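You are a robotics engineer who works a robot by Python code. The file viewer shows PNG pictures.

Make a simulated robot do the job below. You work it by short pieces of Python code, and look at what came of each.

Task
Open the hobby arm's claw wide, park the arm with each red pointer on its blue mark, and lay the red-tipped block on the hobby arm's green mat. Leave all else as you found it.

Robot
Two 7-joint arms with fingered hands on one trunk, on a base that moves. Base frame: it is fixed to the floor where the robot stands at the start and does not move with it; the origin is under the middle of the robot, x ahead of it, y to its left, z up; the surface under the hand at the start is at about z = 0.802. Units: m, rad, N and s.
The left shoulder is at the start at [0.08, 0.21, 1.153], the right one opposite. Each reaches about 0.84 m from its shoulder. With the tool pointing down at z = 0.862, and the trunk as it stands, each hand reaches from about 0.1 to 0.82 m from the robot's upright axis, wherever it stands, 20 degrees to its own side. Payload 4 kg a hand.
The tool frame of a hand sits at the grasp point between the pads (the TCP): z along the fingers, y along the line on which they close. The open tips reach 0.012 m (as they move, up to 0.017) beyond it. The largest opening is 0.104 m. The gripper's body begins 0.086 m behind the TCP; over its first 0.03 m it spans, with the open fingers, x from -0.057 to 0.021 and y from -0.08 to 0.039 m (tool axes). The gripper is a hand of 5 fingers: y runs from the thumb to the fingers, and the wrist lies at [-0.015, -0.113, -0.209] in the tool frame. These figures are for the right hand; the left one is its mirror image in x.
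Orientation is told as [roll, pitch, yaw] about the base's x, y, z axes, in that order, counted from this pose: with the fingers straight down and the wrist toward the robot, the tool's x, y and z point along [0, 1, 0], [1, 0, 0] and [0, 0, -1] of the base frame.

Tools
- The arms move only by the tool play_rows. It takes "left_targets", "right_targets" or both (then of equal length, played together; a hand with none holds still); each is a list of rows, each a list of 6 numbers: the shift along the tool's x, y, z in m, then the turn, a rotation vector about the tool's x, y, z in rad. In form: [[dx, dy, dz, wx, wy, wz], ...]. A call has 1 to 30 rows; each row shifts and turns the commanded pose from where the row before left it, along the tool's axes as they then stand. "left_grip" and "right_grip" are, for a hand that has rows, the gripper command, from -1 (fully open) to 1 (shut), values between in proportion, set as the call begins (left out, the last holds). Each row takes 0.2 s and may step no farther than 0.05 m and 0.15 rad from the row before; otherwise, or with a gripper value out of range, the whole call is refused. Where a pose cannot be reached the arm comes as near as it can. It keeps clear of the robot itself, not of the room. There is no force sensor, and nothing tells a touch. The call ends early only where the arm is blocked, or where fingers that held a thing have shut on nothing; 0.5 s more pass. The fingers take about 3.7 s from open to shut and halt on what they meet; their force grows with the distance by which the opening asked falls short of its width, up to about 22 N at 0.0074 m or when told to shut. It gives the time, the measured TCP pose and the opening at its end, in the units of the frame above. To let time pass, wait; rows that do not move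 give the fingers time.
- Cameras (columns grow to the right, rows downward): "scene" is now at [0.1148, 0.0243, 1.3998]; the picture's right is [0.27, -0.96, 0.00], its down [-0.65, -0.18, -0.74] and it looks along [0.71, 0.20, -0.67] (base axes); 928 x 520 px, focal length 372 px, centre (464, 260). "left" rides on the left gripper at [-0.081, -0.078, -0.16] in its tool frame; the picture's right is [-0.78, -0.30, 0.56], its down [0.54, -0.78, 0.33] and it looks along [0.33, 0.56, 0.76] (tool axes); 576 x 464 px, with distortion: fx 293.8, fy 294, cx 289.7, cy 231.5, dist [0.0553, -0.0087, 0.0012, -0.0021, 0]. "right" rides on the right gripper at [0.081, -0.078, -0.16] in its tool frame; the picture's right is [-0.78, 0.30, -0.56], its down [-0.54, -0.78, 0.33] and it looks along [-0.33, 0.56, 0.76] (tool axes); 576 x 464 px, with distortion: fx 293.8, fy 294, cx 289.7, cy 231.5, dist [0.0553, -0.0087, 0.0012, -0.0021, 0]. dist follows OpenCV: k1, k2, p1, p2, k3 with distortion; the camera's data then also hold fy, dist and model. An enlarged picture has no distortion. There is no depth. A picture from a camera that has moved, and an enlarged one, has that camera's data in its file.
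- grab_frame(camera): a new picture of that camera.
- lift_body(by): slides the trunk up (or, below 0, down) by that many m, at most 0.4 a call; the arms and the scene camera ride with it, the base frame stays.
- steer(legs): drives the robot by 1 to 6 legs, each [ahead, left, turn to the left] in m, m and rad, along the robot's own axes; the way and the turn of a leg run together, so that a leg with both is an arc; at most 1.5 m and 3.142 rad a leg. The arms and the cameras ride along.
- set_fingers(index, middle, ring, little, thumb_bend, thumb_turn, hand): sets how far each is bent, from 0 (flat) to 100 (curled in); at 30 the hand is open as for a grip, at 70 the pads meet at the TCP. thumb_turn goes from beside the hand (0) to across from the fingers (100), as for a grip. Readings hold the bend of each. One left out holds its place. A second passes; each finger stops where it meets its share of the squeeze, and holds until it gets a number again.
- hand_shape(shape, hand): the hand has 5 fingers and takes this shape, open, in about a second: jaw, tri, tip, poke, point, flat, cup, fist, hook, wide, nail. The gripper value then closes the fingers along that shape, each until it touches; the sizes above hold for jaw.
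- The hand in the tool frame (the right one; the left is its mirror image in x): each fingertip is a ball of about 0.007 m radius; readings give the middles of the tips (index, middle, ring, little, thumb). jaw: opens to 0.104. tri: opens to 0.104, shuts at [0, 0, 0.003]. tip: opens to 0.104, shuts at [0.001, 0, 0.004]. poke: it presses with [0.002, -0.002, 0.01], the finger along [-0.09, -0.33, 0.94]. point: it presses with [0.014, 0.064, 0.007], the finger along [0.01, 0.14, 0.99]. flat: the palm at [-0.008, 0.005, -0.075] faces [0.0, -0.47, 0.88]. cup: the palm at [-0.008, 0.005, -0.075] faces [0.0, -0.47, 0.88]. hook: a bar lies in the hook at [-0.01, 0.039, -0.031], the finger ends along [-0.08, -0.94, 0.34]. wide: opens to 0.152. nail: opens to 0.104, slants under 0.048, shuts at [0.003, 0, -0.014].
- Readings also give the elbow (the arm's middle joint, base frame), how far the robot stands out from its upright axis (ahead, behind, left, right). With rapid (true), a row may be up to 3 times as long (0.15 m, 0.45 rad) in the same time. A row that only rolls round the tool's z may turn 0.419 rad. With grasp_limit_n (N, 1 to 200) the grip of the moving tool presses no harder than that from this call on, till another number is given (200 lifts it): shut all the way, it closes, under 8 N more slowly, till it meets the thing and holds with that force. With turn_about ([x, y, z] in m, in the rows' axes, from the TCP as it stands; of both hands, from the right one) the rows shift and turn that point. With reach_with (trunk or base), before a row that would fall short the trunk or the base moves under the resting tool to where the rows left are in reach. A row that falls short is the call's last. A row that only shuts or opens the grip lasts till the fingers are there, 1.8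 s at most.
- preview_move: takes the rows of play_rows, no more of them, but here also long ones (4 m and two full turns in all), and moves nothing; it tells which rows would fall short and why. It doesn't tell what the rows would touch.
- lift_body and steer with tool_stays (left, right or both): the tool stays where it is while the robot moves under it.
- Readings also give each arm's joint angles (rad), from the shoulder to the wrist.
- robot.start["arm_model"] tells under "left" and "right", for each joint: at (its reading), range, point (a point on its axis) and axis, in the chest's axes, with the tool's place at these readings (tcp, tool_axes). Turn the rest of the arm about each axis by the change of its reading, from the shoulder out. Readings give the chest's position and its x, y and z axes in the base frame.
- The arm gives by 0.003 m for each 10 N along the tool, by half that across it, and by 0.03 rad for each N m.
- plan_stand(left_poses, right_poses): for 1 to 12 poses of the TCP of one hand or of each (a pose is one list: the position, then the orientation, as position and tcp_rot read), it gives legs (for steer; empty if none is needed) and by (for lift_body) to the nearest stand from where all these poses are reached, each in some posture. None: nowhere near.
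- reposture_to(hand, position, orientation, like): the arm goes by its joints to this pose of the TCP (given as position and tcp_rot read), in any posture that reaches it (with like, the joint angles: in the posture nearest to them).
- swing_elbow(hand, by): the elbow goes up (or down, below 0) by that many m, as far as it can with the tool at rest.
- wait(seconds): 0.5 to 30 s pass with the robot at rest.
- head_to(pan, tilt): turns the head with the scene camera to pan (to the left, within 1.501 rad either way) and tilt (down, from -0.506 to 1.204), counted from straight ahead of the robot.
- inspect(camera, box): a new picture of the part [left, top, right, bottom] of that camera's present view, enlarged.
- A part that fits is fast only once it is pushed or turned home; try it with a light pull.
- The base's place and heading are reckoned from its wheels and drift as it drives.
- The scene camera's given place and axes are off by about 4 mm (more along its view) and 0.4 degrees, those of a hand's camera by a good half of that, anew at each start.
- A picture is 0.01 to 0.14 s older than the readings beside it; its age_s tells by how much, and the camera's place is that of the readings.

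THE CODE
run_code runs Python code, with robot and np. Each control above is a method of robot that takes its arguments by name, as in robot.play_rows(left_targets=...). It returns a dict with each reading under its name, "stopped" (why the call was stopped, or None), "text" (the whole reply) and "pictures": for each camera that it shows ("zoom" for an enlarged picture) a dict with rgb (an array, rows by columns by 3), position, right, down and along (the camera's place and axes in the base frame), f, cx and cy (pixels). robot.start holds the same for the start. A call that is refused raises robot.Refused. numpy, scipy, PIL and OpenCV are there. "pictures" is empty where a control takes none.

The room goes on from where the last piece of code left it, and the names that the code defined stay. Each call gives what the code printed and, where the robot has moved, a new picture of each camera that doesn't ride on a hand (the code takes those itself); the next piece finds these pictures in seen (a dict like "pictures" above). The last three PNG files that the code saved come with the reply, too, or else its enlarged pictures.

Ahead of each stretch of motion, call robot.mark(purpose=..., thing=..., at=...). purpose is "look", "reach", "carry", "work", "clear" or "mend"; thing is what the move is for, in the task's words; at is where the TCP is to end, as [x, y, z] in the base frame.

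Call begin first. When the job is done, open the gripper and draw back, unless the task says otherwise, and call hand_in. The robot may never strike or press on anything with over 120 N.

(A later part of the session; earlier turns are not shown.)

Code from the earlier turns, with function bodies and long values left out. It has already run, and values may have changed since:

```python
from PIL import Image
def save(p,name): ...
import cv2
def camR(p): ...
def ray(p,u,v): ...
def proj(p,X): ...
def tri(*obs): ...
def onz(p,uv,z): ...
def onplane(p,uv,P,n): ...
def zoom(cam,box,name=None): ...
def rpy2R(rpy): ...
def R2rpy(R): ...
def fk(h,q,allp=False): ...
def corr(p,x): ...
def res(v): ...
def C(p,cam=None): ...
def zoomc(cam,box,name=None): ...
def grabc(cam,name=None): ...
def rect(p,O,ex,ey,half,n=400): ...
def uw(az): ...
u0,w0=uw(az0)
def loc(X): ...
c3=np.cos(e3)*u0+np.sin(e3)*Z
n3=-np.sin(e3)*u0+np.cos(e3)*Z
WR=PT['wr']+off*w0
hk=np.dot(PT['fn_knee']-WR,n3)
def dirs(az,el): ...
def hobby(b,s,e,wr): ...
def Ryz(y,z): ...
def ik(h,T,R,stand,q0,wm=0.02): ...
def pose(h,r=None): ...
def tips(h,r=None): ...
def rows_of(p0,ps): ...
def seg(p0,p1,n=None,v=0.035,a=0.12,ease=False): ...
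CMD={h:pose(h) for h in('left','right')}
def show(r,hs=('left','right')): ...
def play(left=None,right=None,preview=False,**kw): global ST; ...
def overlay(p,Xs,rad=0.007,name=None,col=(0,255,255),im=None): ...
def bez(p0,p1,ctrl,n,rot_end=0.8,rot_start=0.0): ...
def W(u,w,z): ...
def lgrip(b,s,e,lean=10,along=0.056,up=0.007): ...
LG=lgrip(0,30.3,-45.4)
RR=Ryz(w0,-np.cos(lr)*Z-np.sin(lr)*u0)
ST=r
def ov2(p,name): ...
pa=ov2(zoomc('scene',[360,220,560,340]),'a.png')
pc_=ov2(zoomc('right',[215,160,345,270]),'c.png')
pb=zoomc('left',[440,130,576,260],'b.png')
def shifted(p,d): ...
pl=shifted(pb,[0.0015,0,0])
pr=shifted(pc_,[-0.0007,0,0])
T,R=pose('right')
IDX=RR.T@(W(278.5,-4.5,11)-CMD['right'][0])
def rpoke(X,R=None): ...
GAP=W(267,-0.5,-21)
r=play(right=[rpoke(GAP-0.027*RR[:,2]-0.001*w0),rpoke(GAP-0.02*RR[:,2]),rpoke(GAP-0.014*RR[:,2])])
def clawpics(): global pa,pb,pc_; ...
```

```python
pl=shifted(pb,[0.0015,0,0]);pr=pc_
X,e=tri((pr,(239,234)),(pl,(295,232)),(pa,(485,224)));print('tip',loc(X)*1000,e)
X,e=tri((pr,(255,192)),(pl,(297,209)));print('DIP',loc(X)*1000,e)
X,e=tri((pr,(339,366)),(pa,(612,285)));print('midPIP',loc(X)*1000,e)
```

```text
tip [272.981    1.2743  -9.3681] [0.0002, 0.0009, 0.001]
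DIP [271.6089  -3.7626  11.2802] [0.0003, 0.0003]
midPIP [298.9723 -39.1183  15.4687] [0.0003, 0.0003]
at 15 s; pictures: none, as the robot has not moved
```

```python
IDX=RR.T@(W(273,0.8,-9.2)-CMD['right'][0]);print(IDX)
robot.mark(purpose='work',thing="hobby arm's claw",at=[float(v) for v in rpoke(W(267,-18,-21))[0]])
r=play(right=[rpoke(W(270.5,-0.5,-14)),rpoke(W(268,-1.2,-19)),rpoke(W(267,-2,-21.5)),rpoke(W(267,-4.5,-21.5)),rpoke(W(267,-7,-21.5)),rpoke(W(267,-9,-21.5))])
clawpics()
```

```text
[0.012  0.0648 0.0015]
t 16.5 stopped None
right [0.6265 0.1963 0.8819] [ 0.35   0.003 -0.061] err mm [-2.2 -1.6  1.4] deg [ 0.06  0.17 -0.18] w 0.1093 bend [28.0, 100.0, 99.0, 99.0, 31.0, 98.0] q [-0.518, 0.398, 0.344, 1.895, 0.049, -1.571, 0.288]
idx [268.0254 -11.8142 -17.3694] [0.0138, 0.064, -0.0009] L [-0.0054, 0.0198, 0.0031] [-0.0006, -0.024, 0.0029]
at 16 s; pictures: scene, a.png, b.png, c.png
```

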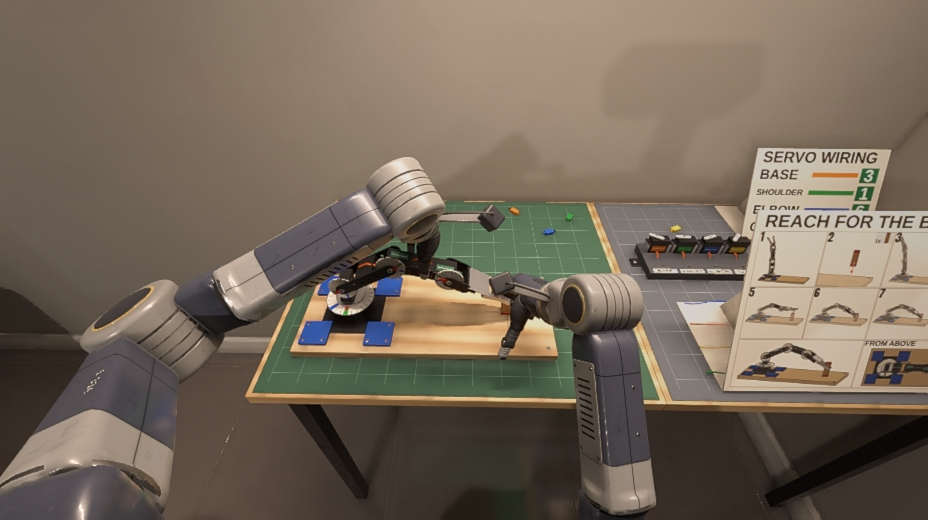

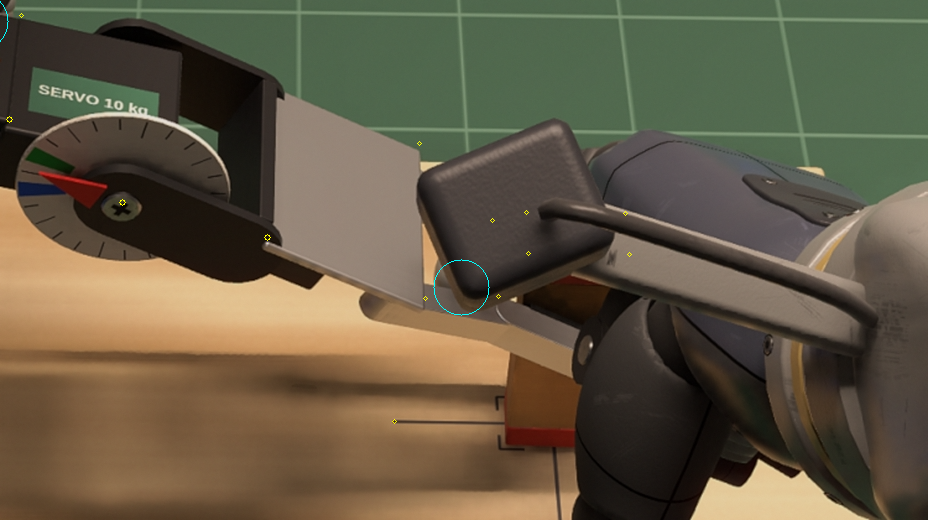

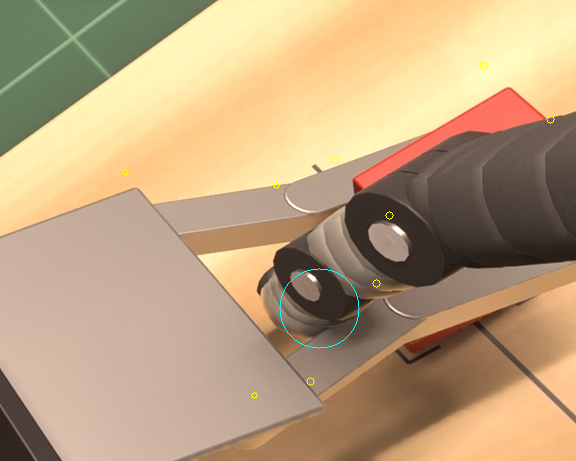

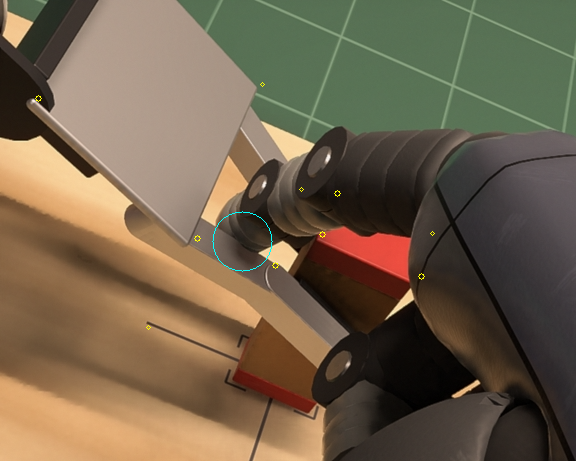

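```python
r=play(right=[rpoke(W(266.5,-10,-23.5)),rpoke(W(266.3,-12,-24))])
def clawrect(name='a.png'):
    a=shifted(zoomc('left',[430,120,576,270]),[0.0015,0,0]);b=zoomc('right',[225,110,405,270])
    ims=[rect(p,WR+0.105*c3+hk*n3,c3,w0,0.05,600) for p in (a,b)]
    for im in ims:
        for i in range(11):
            cv2.line(im,(i*60,0),(i*60,599),(0,255,255),1);cv2.line(im,(0,i*60),(599,i*60),(0,255,255),1)
    Image.fromarray(np.hstack(ims)).save(name)
clawpics();clawrect()
```

```text
t 17.3 stopped None
right [0.6247 0.1984 0.8801] [ 0.35   0.001 -0.061] err mm [-1.  -0.3  2.1] deg [ 0.06  0.05 -0.18] w 0.1105 bend [27.0, 100.0, 99.0, 99.0, 31.0, 98.0] q [-0.525, 0.38, 0.342, 1.902, 0.051, -1.559, 0.295]
idx [265.7203 -12.6424 -19.0335] [0.0141, 0.0651, -0.0008] L [-0.0066, 0.0197, 0.0045] [-0.0006, -0.024, 0.0029]
at 17 s; pictures: scene, b.png, c.png, a.png
```

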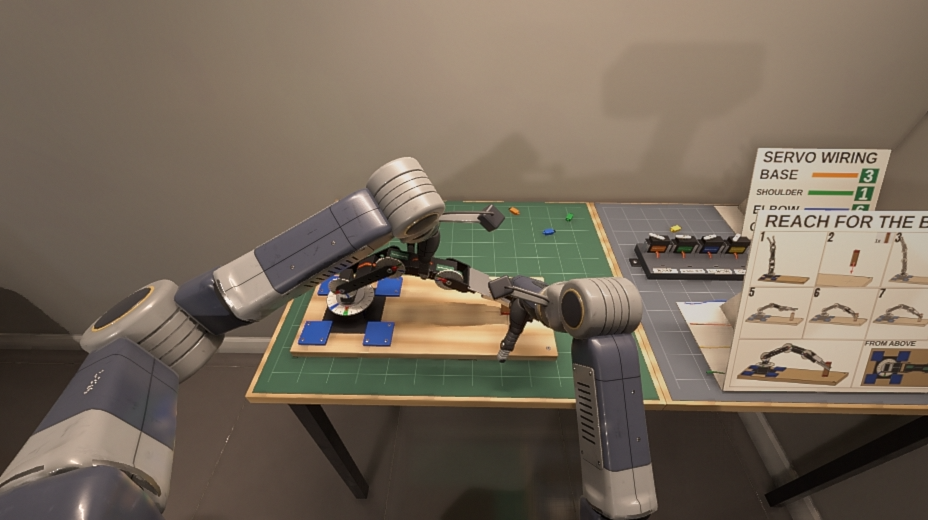

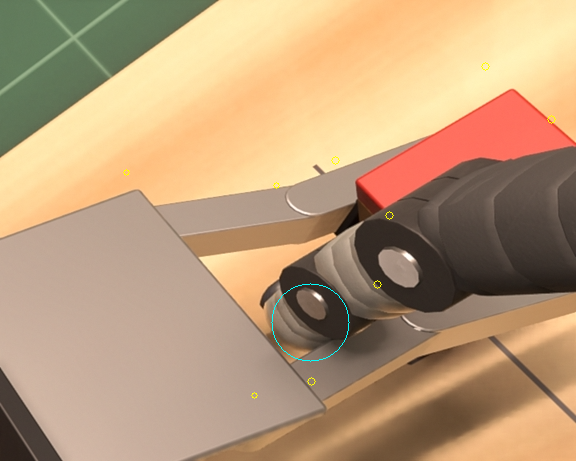

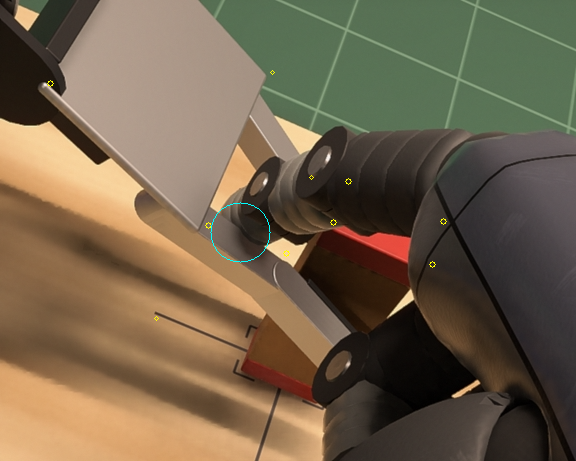

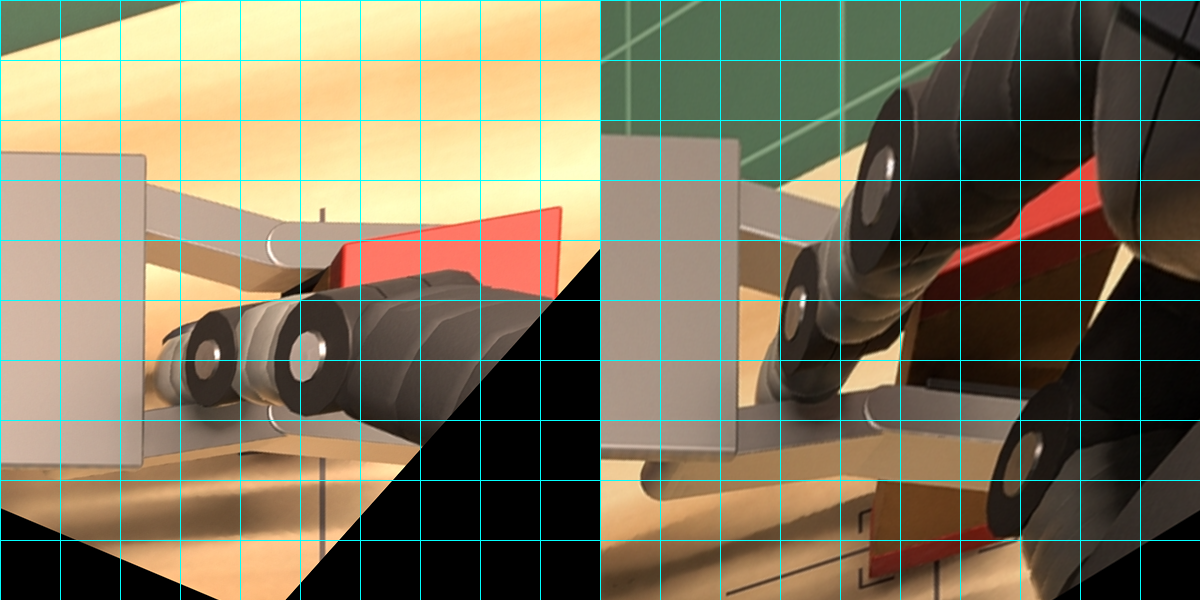

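```python
r=play(right=[rpoke(W(267,-14.5,-24.3)),rpoke(W(268,-17,-24.8))])
clawpics();clawrect()
```

```text
t 18.0 stopped None
right [0.6186 0.196  0.8794] [ 0.35   0.003 -0.061] err mm [-2.  -1.3  2.2] deg [ 0.06  0.17 -0.18] w 0.1108 bend [27.0, 100.0, 99.0, 99.0, 32.0, 98.0] q [-0.529, 0.365, 0.342, 1.922, 0.052, -1.566, 0.298]
idx [268.4688 -18.5827 -19.8637] [0.0141, 0.0651, -0.0008] L [-0.0077, 0.0185, 0.0039] [-0.0006, -0.024, 0.0029]
at 18 s; pictures: scene, b.png, c.png, a.png
```

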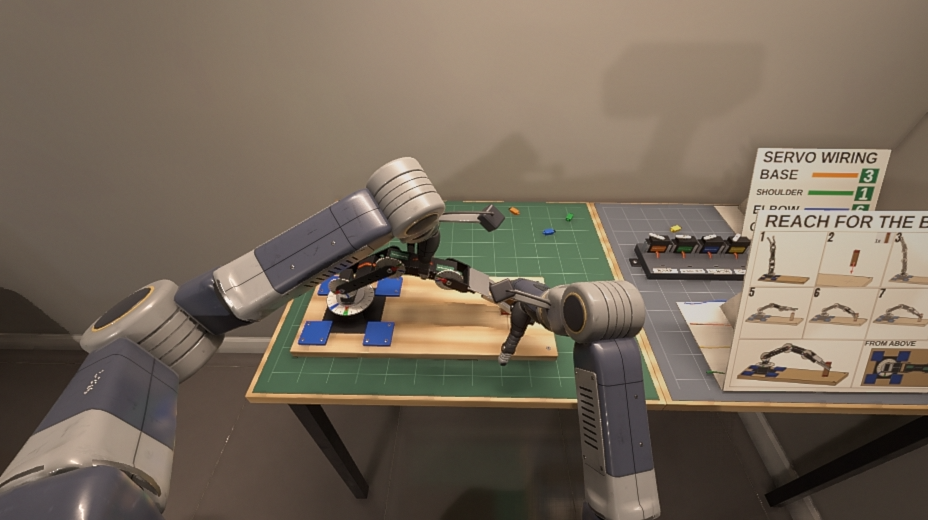

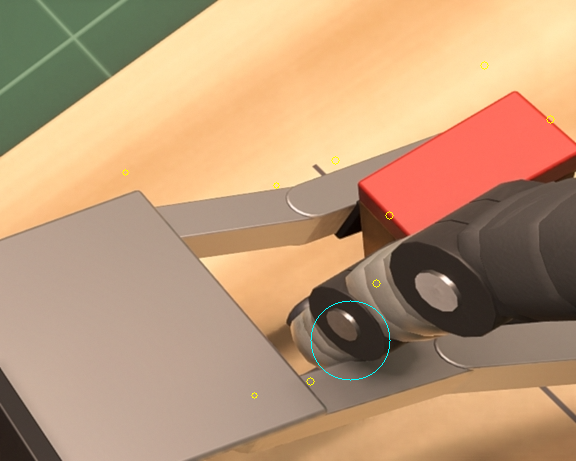

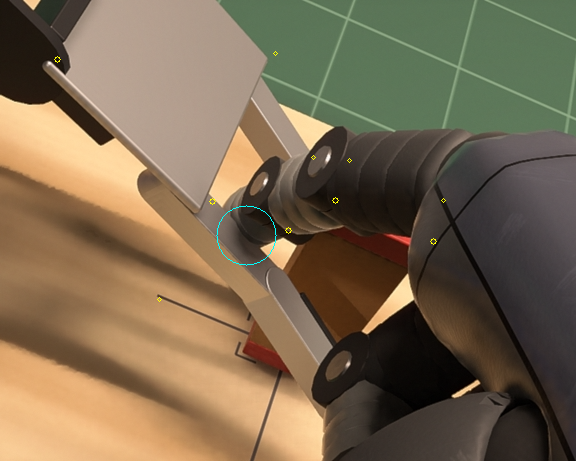

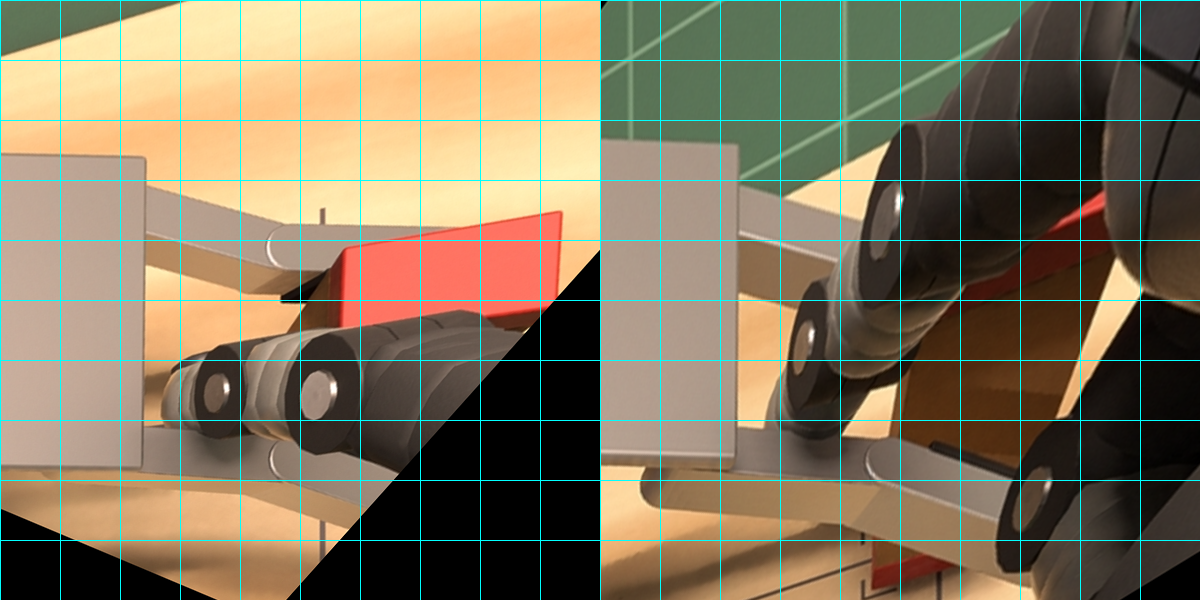

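```python
r=play(right=[rpoke(W(269,-19,-25.3)),rpoke(W(270,-21,-25.9))])
clawpics();clawrect()
```

```text
t 18.7 stopped None
right [0.6147 0.1952 0.8779] [ 0.35   0.001 -0.061] err mm [-1.8 -0.4  1.8] deg [ 0.06  0.05 -0.18] w 0.1107 bend [27.0, 100.0, 99.0, 99.0, 32.0, 98.0] q [-0.529, 0.349, 0.344, 1.939, 0.058, -1.567, 0.3]
idx [269.4927 -22.4408 -21.2335] [0.0141, 0.0651, -0.0008] L [-0.0077, 0.0185, 0.0039] [-0.0006, -0.024, 0.0029]
at 19 s; pictures: scene, b.png, c.png, a.png
```

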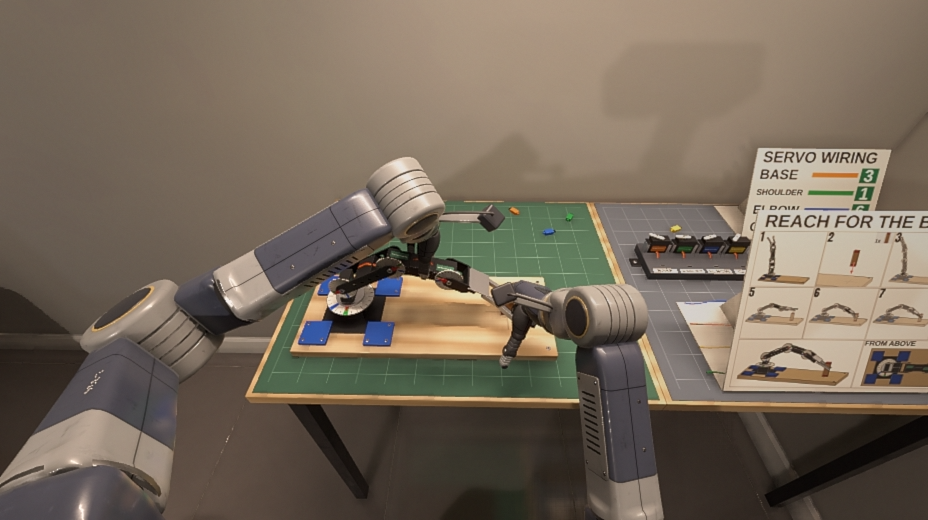

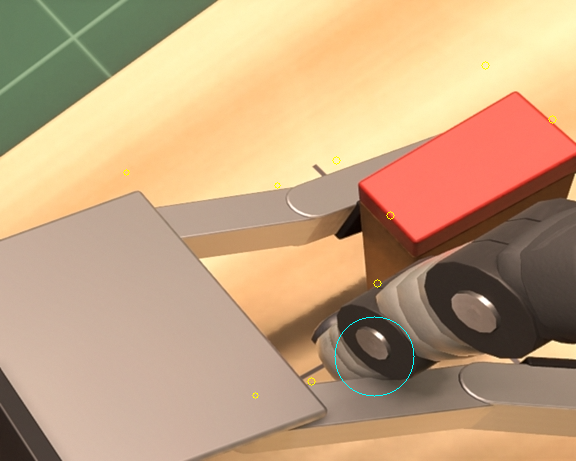

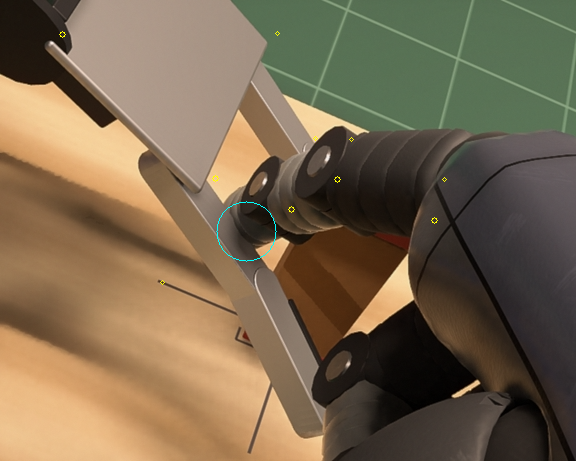

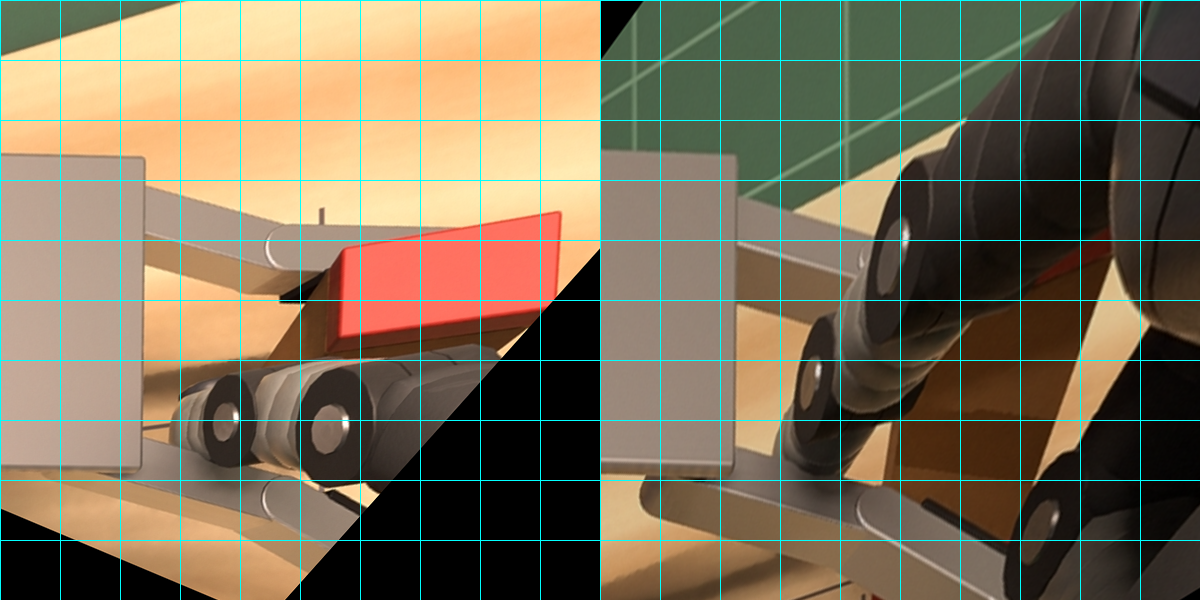

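```python
def clawrect(name='a.png'):
    a=shifted(zoomc('left',[410,90,576,300]),[0.0015,0,0]);b=zoomc('right',[205,100,425,300])
    ims=[rect(p,WR+0.105*c3+hk*n3,c3,w0,0.06,600) for p in (a,b)]
    for im in ims:
        for i in range(13):
            cv2.line(im,(i*50,0),(i*50,599),(0,255,255),1);cv2.line(im,(0,i*50),(599,i*50),(0,255,255),1)
    Image.fromarray(np.hstack(ims)).save(name)
r=play(right=[rpoke(W(270,-22.5,-25.9)),rpoke(W(270,-24,-25.9))])
clawpics();clawrect()
```

```text
t 19.3 stopped None
right [0.6127 0.196  0.8767] [ 0.35   0.001 -0.061] err mm [-0.8  0.3  0.6] deg [ 0.06  0.05 -0.18] w 0.1107 bend [27.0, 100.0, 99.0, 99.0, 32.0, 98.0] q [-0.532, 0.342, 0.342, 1.946, 0.058, -1.567, 0.304]
idx [268.8096 -24.4837 -22.4335] [0.0141, 0.0651, -0.0008] L [-0.0077, 0.0185, 0.0039] [-0.0006, -0.024, 0.0029]
at 19 s; pictures: scene, b.png, c.png, a.png
```

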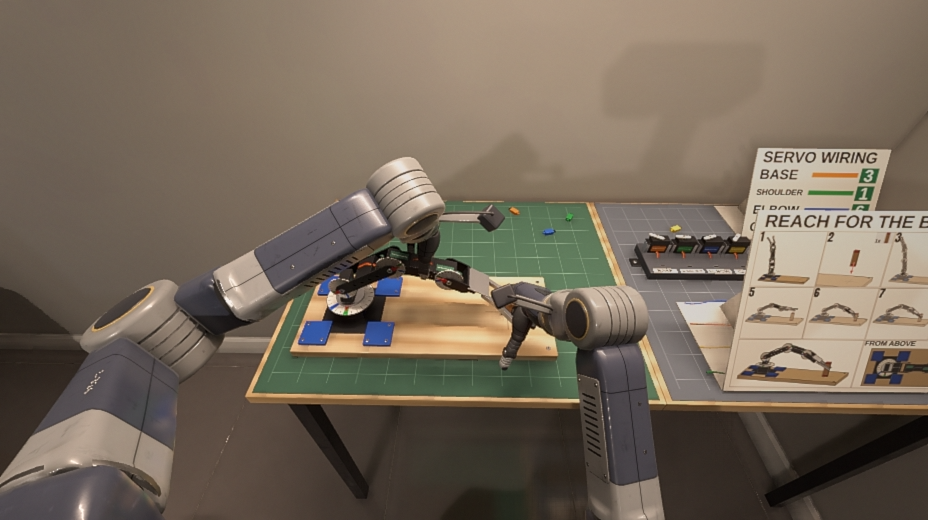

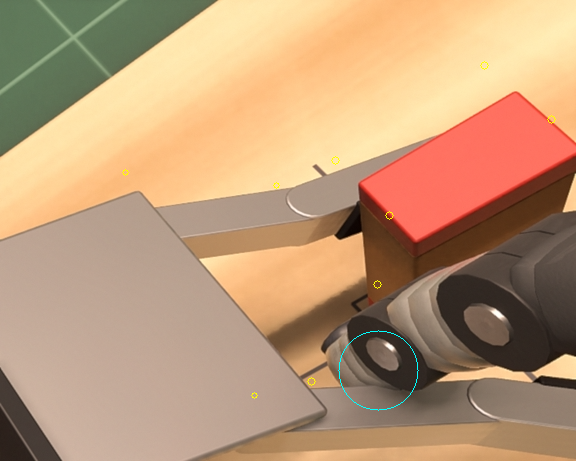

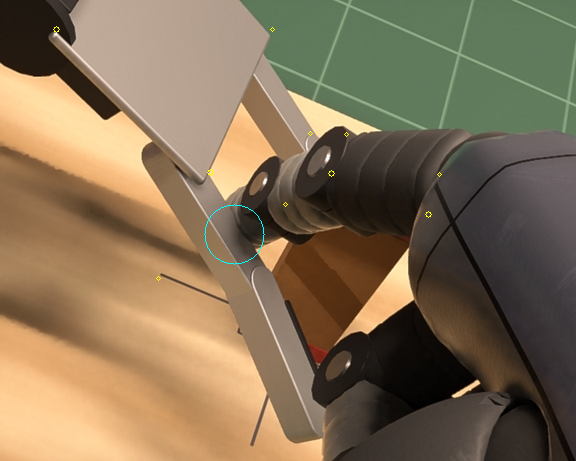

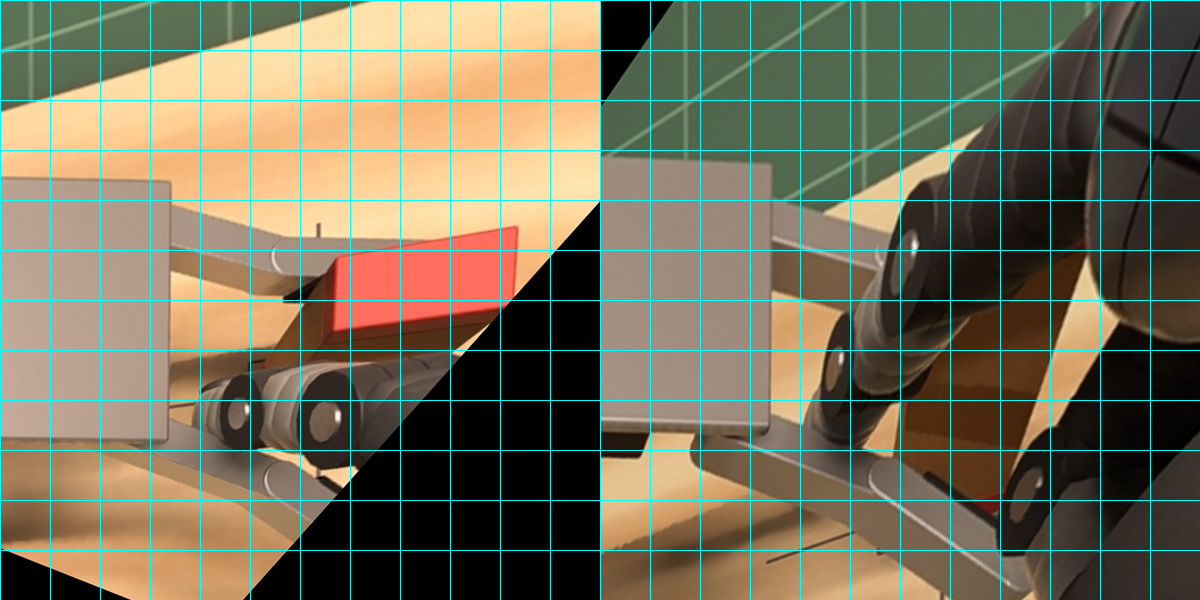

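```python
zoom('scene',[755,230,795,262],'a.png');zoom('scene',[750,295,870,330],'b.png');zoom('scene',[885,230,925,262],'c.png')
```

```text
at 19 s; pictures: a.png, b.png, c.png
```

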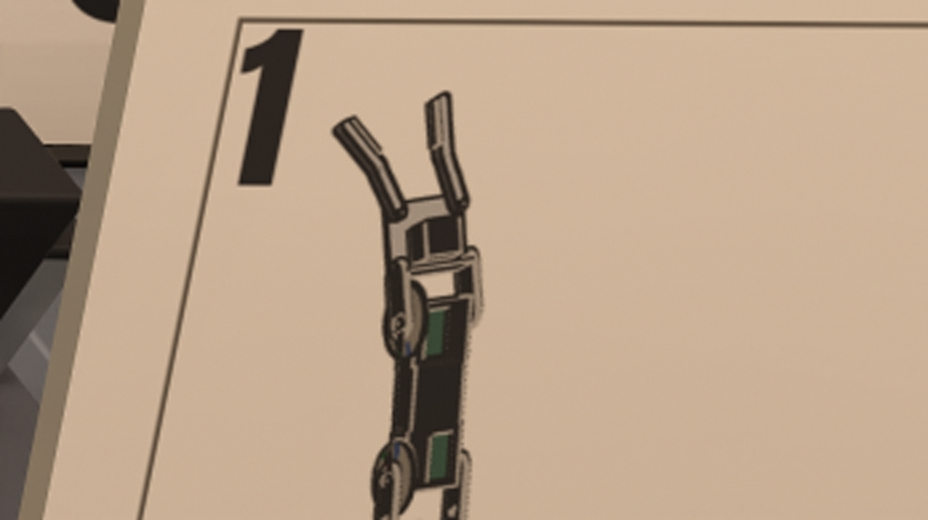

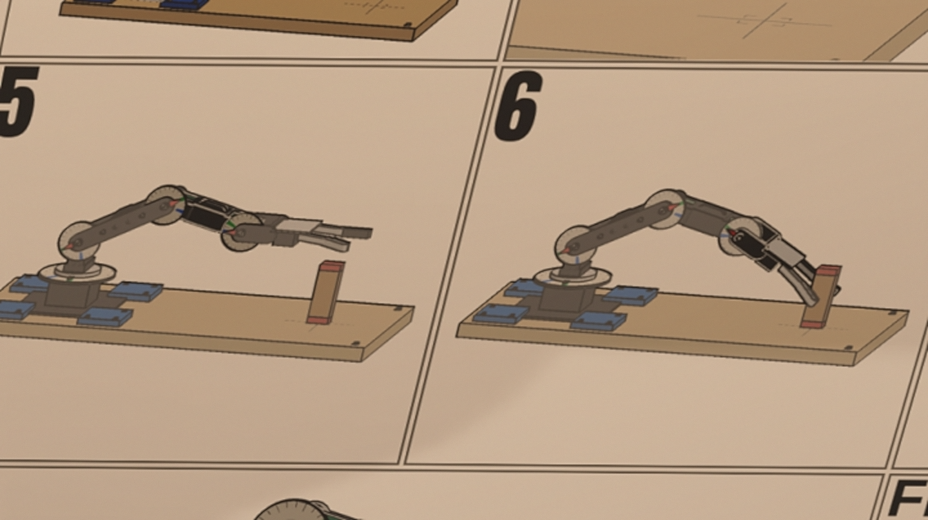

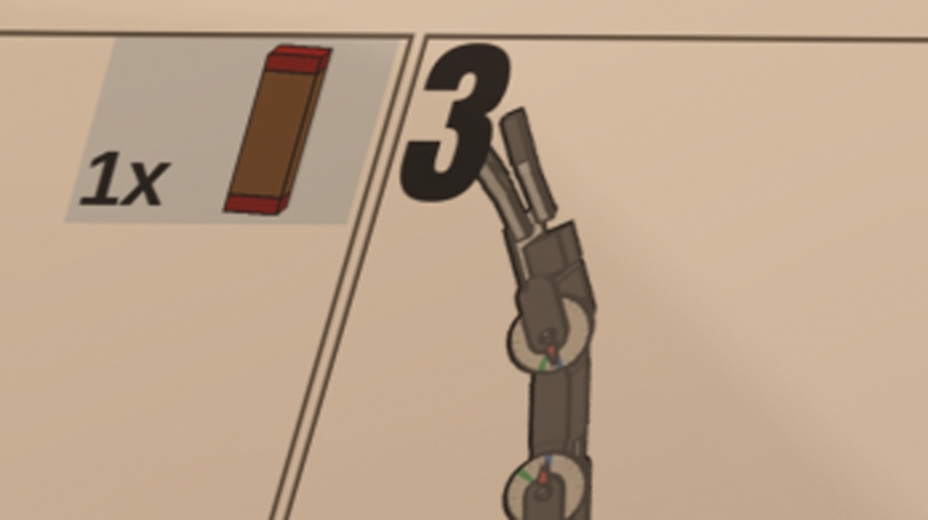

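```python
r=play(right=[rpoke(W(270,-26,-25.9)),rpoke(W(269.7,-27.7,-25.8))])
clawpics();clawrect()
```

```text
t 20.1 stopped None
right [0.6069 0.1954 0.8758] [ 0.348  0.005 -0.063] err mm [-2.9 -0.9 -0.4] deg [-0.04  0.29 -0.3 ] w 0.1109 bend [26.0, 100.0, 99.0, 99.0, 32.0, 98.0] q [-0.536, 0.332, 0.342, 1.962, 0.059, -1.573, 0.311]
idx [269.5263 -29.1896 -23.3945] [0.0145, 0.0661, -0.0009] L [-0.0077, 0.0185, 0.0039] [-0.0005, -0.0252, 0.0023]
at 20 s; pictures: scene, b.png, c.png, a.png
```

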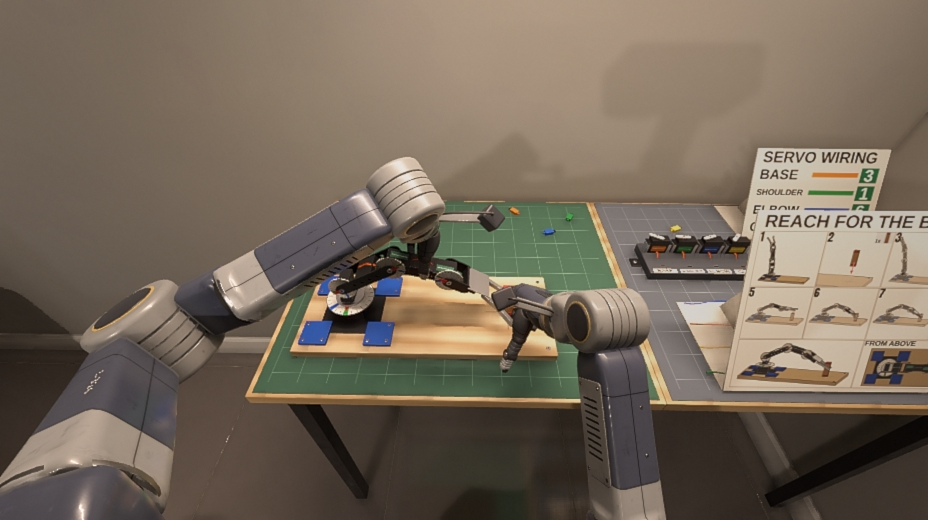

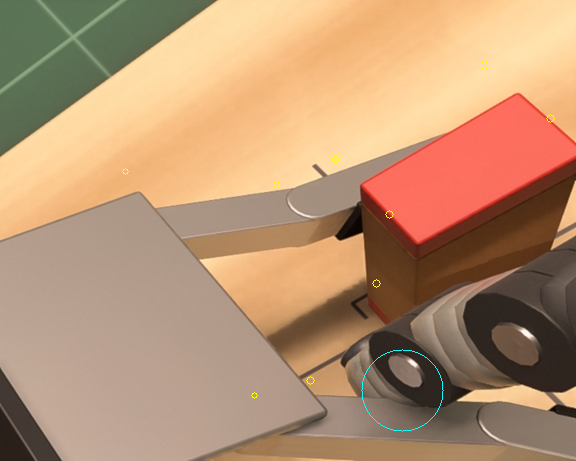

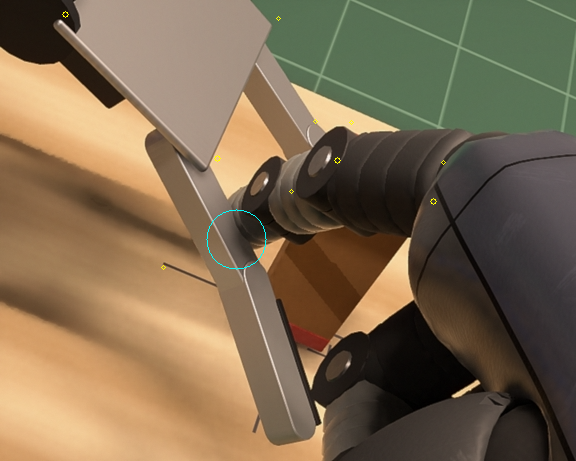

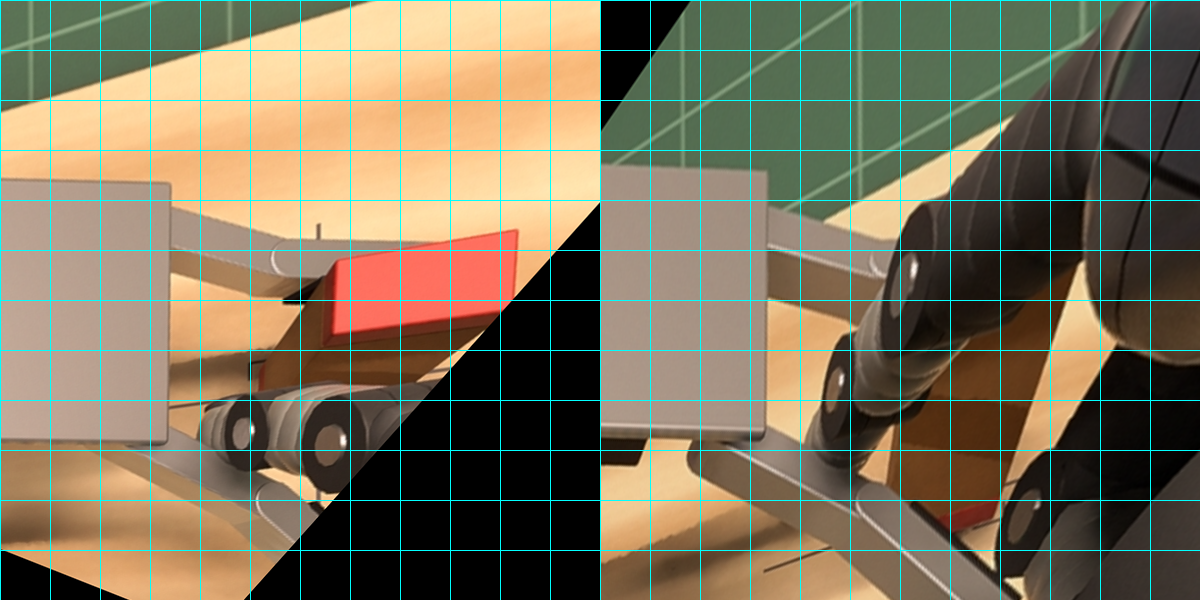

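```python
r=play(right=[rpoke(W(269.3,-29,-25.6)),rpoke(W(268.8,-30.2,-25.3))])
clawpics();clawrect()
```

```text
t 20.9 stopped None
right [0.6059 0.1966 0.8782] [ 0.349  0.003 -0.065] err mm [-1.5 -0.7  1.5] deg [ 0.01  0.17 -0.41] w 0.1117 bend [26.0, 100.0, 99.0, 99.0, 32.0, 98.0] q [-0.539, 0.325, 0.34, 1.97, 0.056, -1.574, 0.318]
idx [270.0478 -31.0522 -20.4454] [0.0132, 0.0653, -0.0018] L [-0.0077, 0.0185, 0.0039] [-0.0005, -0.0252, 0.0023]
at 21 s; pictures: scene, b.png, c.png, a.png
```

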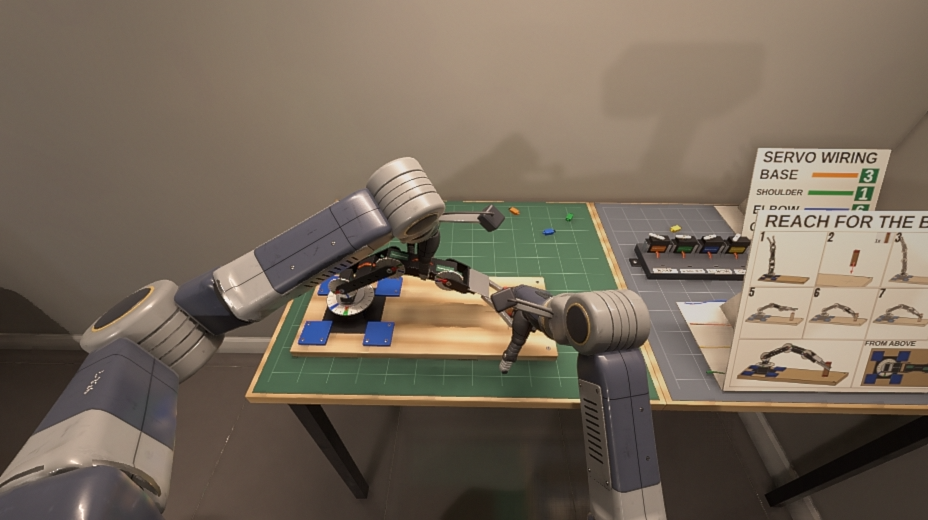

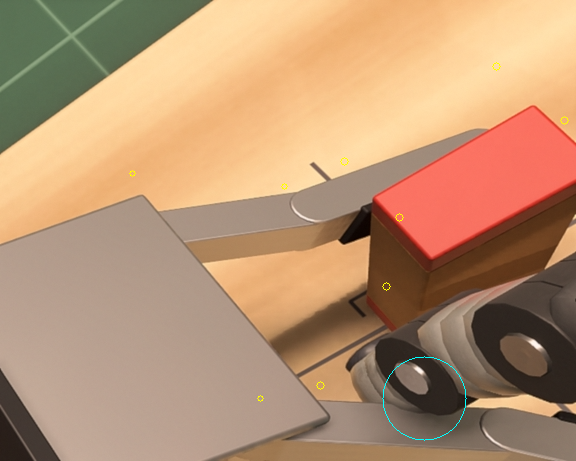

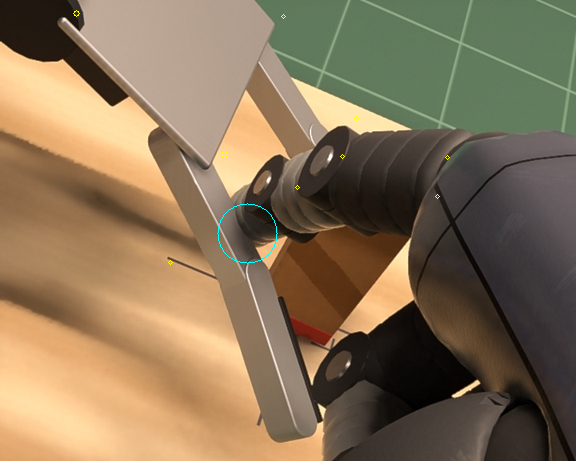

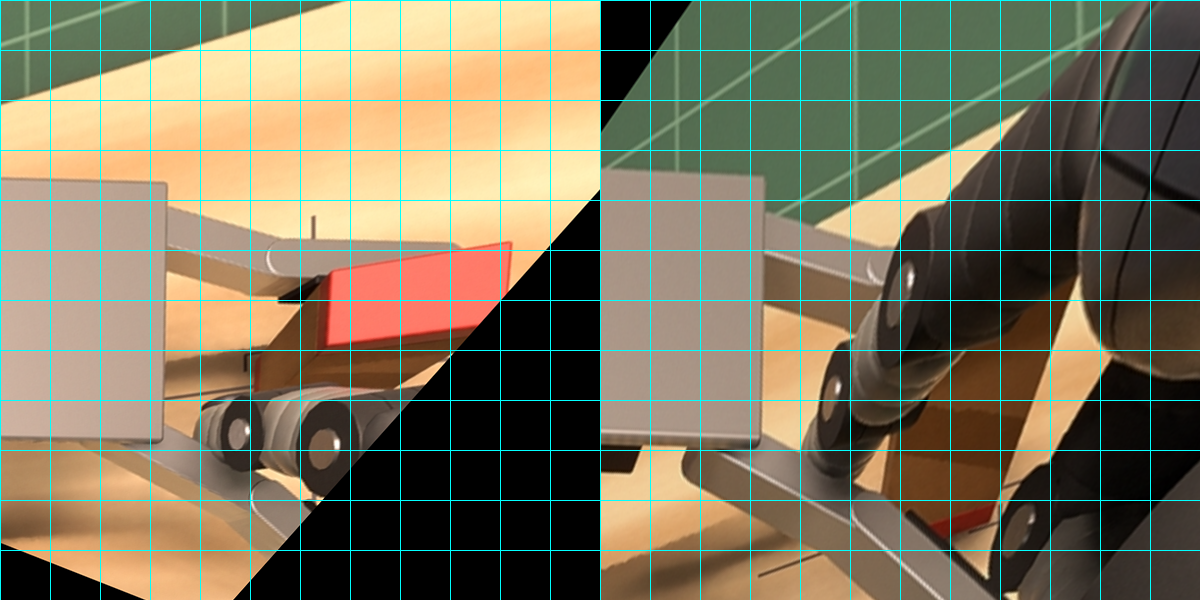

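```python
RW=rpoke(W(385,-35,70))
robot.mark(purpose='clear',thing="hobby arm's claw",at=[float(v) for v in RW[0]])
rp=[rpoke(W(269,-27,-25)),rpoke(W(269.5,-23.5,-24)),rpoke(W(270,-21,-20)),rpoke(W(271.5,-21,-8)),rpoke(W(275,-22,10))]
rp+=bez(rp[-1],RW,[rpoke(W(285,-25,60))[0]],6)
lp=[LG]*4+[lgrip(b,30.3,-45.4) for b in np.linspace(0.3,2.5,7)]
r=play(left=lp,right=rp)
ov2(zoomc('scene',[360,220,560,340]),'a.png');ov2(zoomc('left',[380,110,576,300]),'b.png');ov2(grabc('right'),'c.png')
```

```text
t 24.2 stopped None
left [0.7142 0.3248 0.9494] [ 0.09   0.    -0.015] err mm [-2.2 -0.3 -0.6] deg [ 0.06 -0.   -0.05] w 0.0253 bend [61.0, 61.0, 60.0, 45.0, 57.0, 100.0] q [0.368, 1.286, -1.236, 1.543, 0.649, -1.628, 0.977]
right [0.5939 0.0806 0.9728] [ 0.349  0.004 -0.06 ] err mm [-2.  -1.   0.8] deg [ 0.01  0.23 -0.13] w 0.1082 bend [29.0, 100.0, 99.0, 99.0, 32.0, 98.0] q [-0.009, 0.602, 0.209, 2.049, 0.312, -2.014, 0.141]
at 24 s; pictures: scene, a.png, b.png, c.png
```

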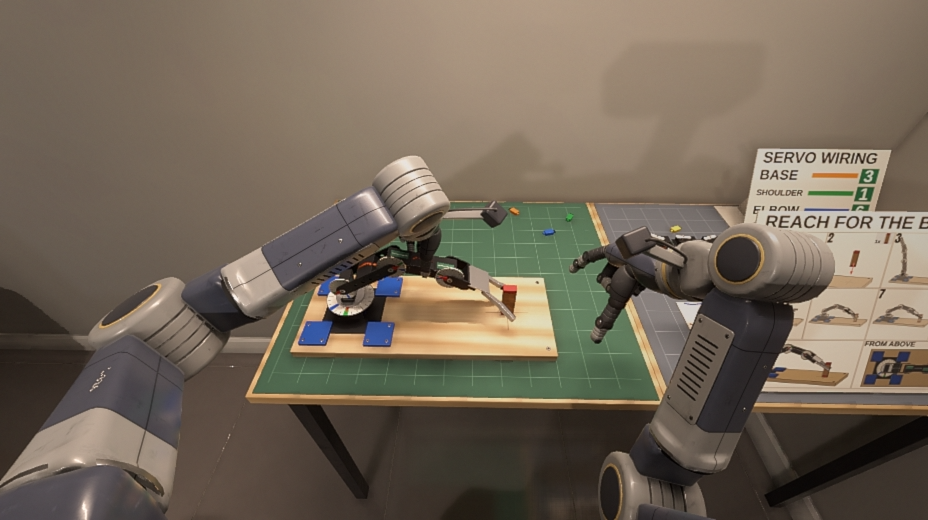

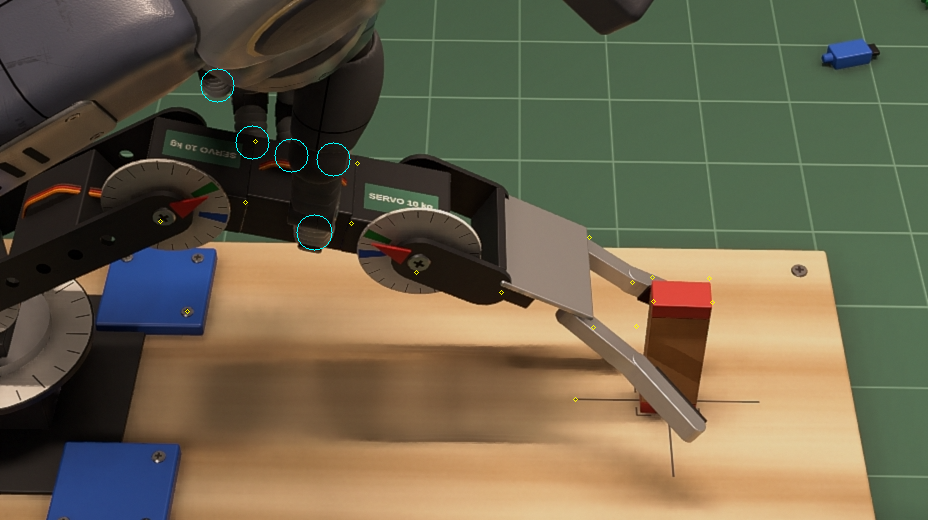

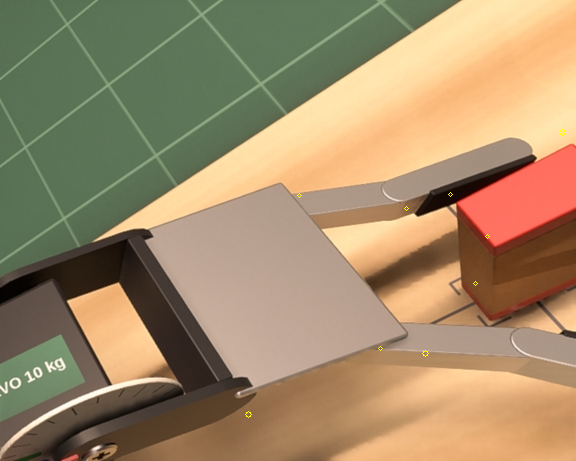

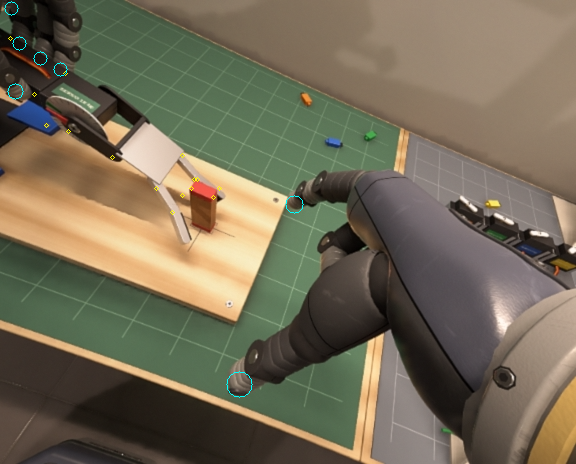

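```python
def ease(n,k=0.6):
    s=np.arange(1,n+1)/n;return (1-k)*s+k*(3*s*s-2*s**3)
lp=[lgrip(2.5*np.clip((1-s)/0.7,0,1),30.3+(104-30.3)*s,-45.4) for s in ease(17)]
lp2=[lgrip(0,104,-45.4*(1-s)) for s in ease(11)]
r=robot.preview_move(left_targets=rows_of(CMD['left'],lp+lp2));print(r['text'])
if 'every row is in reach' in r['text']:
    robot.mark(purpose='work',thing="hobby arm (shoulder)",at=[float(v) for v in lp[-1][0]])
    r=play(left=lp);print(r['left_fingertips'],r['left_elbow'])
    pa=zoomc('scene',[240,100,480,340],'a.png');grabc('left','b.png');grabc('right','c.png')
```

```text
every row is in reach
left fingertips at the last pose, as now bent (base frame): [[0.737, 0.514, 1.067], [0.737, 0.507, 1.051], [0.739, 0.504, 1.035], [0.759, 0.507, 1.015], [0.694, 0.515, 1.061]]
t 28.0 stopped None
left [0.7185 0.4751 1.0592] [-1.2   -0.006 -0.06 ] err mm [-0.1  0.9  0.9] deg [-0.17 -0.33 -0.13] w 0.0249 bend [61.0, 61.0, 60.0, 45.0, 57.0, 100.0] q [0.895, 0.88, -0.574, 1.407, 1.576, -1.349, 0.454]
[[-0.0044, 0.0192, 0.004], [0.0111, 0.0189, 0.0036], [0.0268, 0.0205, -0.0008], [0.0427, 0.0415, -0.0121], [0.0005, -0.0242, 0.003]] [0.3687, 0.6524, 0.9487]
at 28 s; pictures: scene, a.png, b.png, c.png
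```

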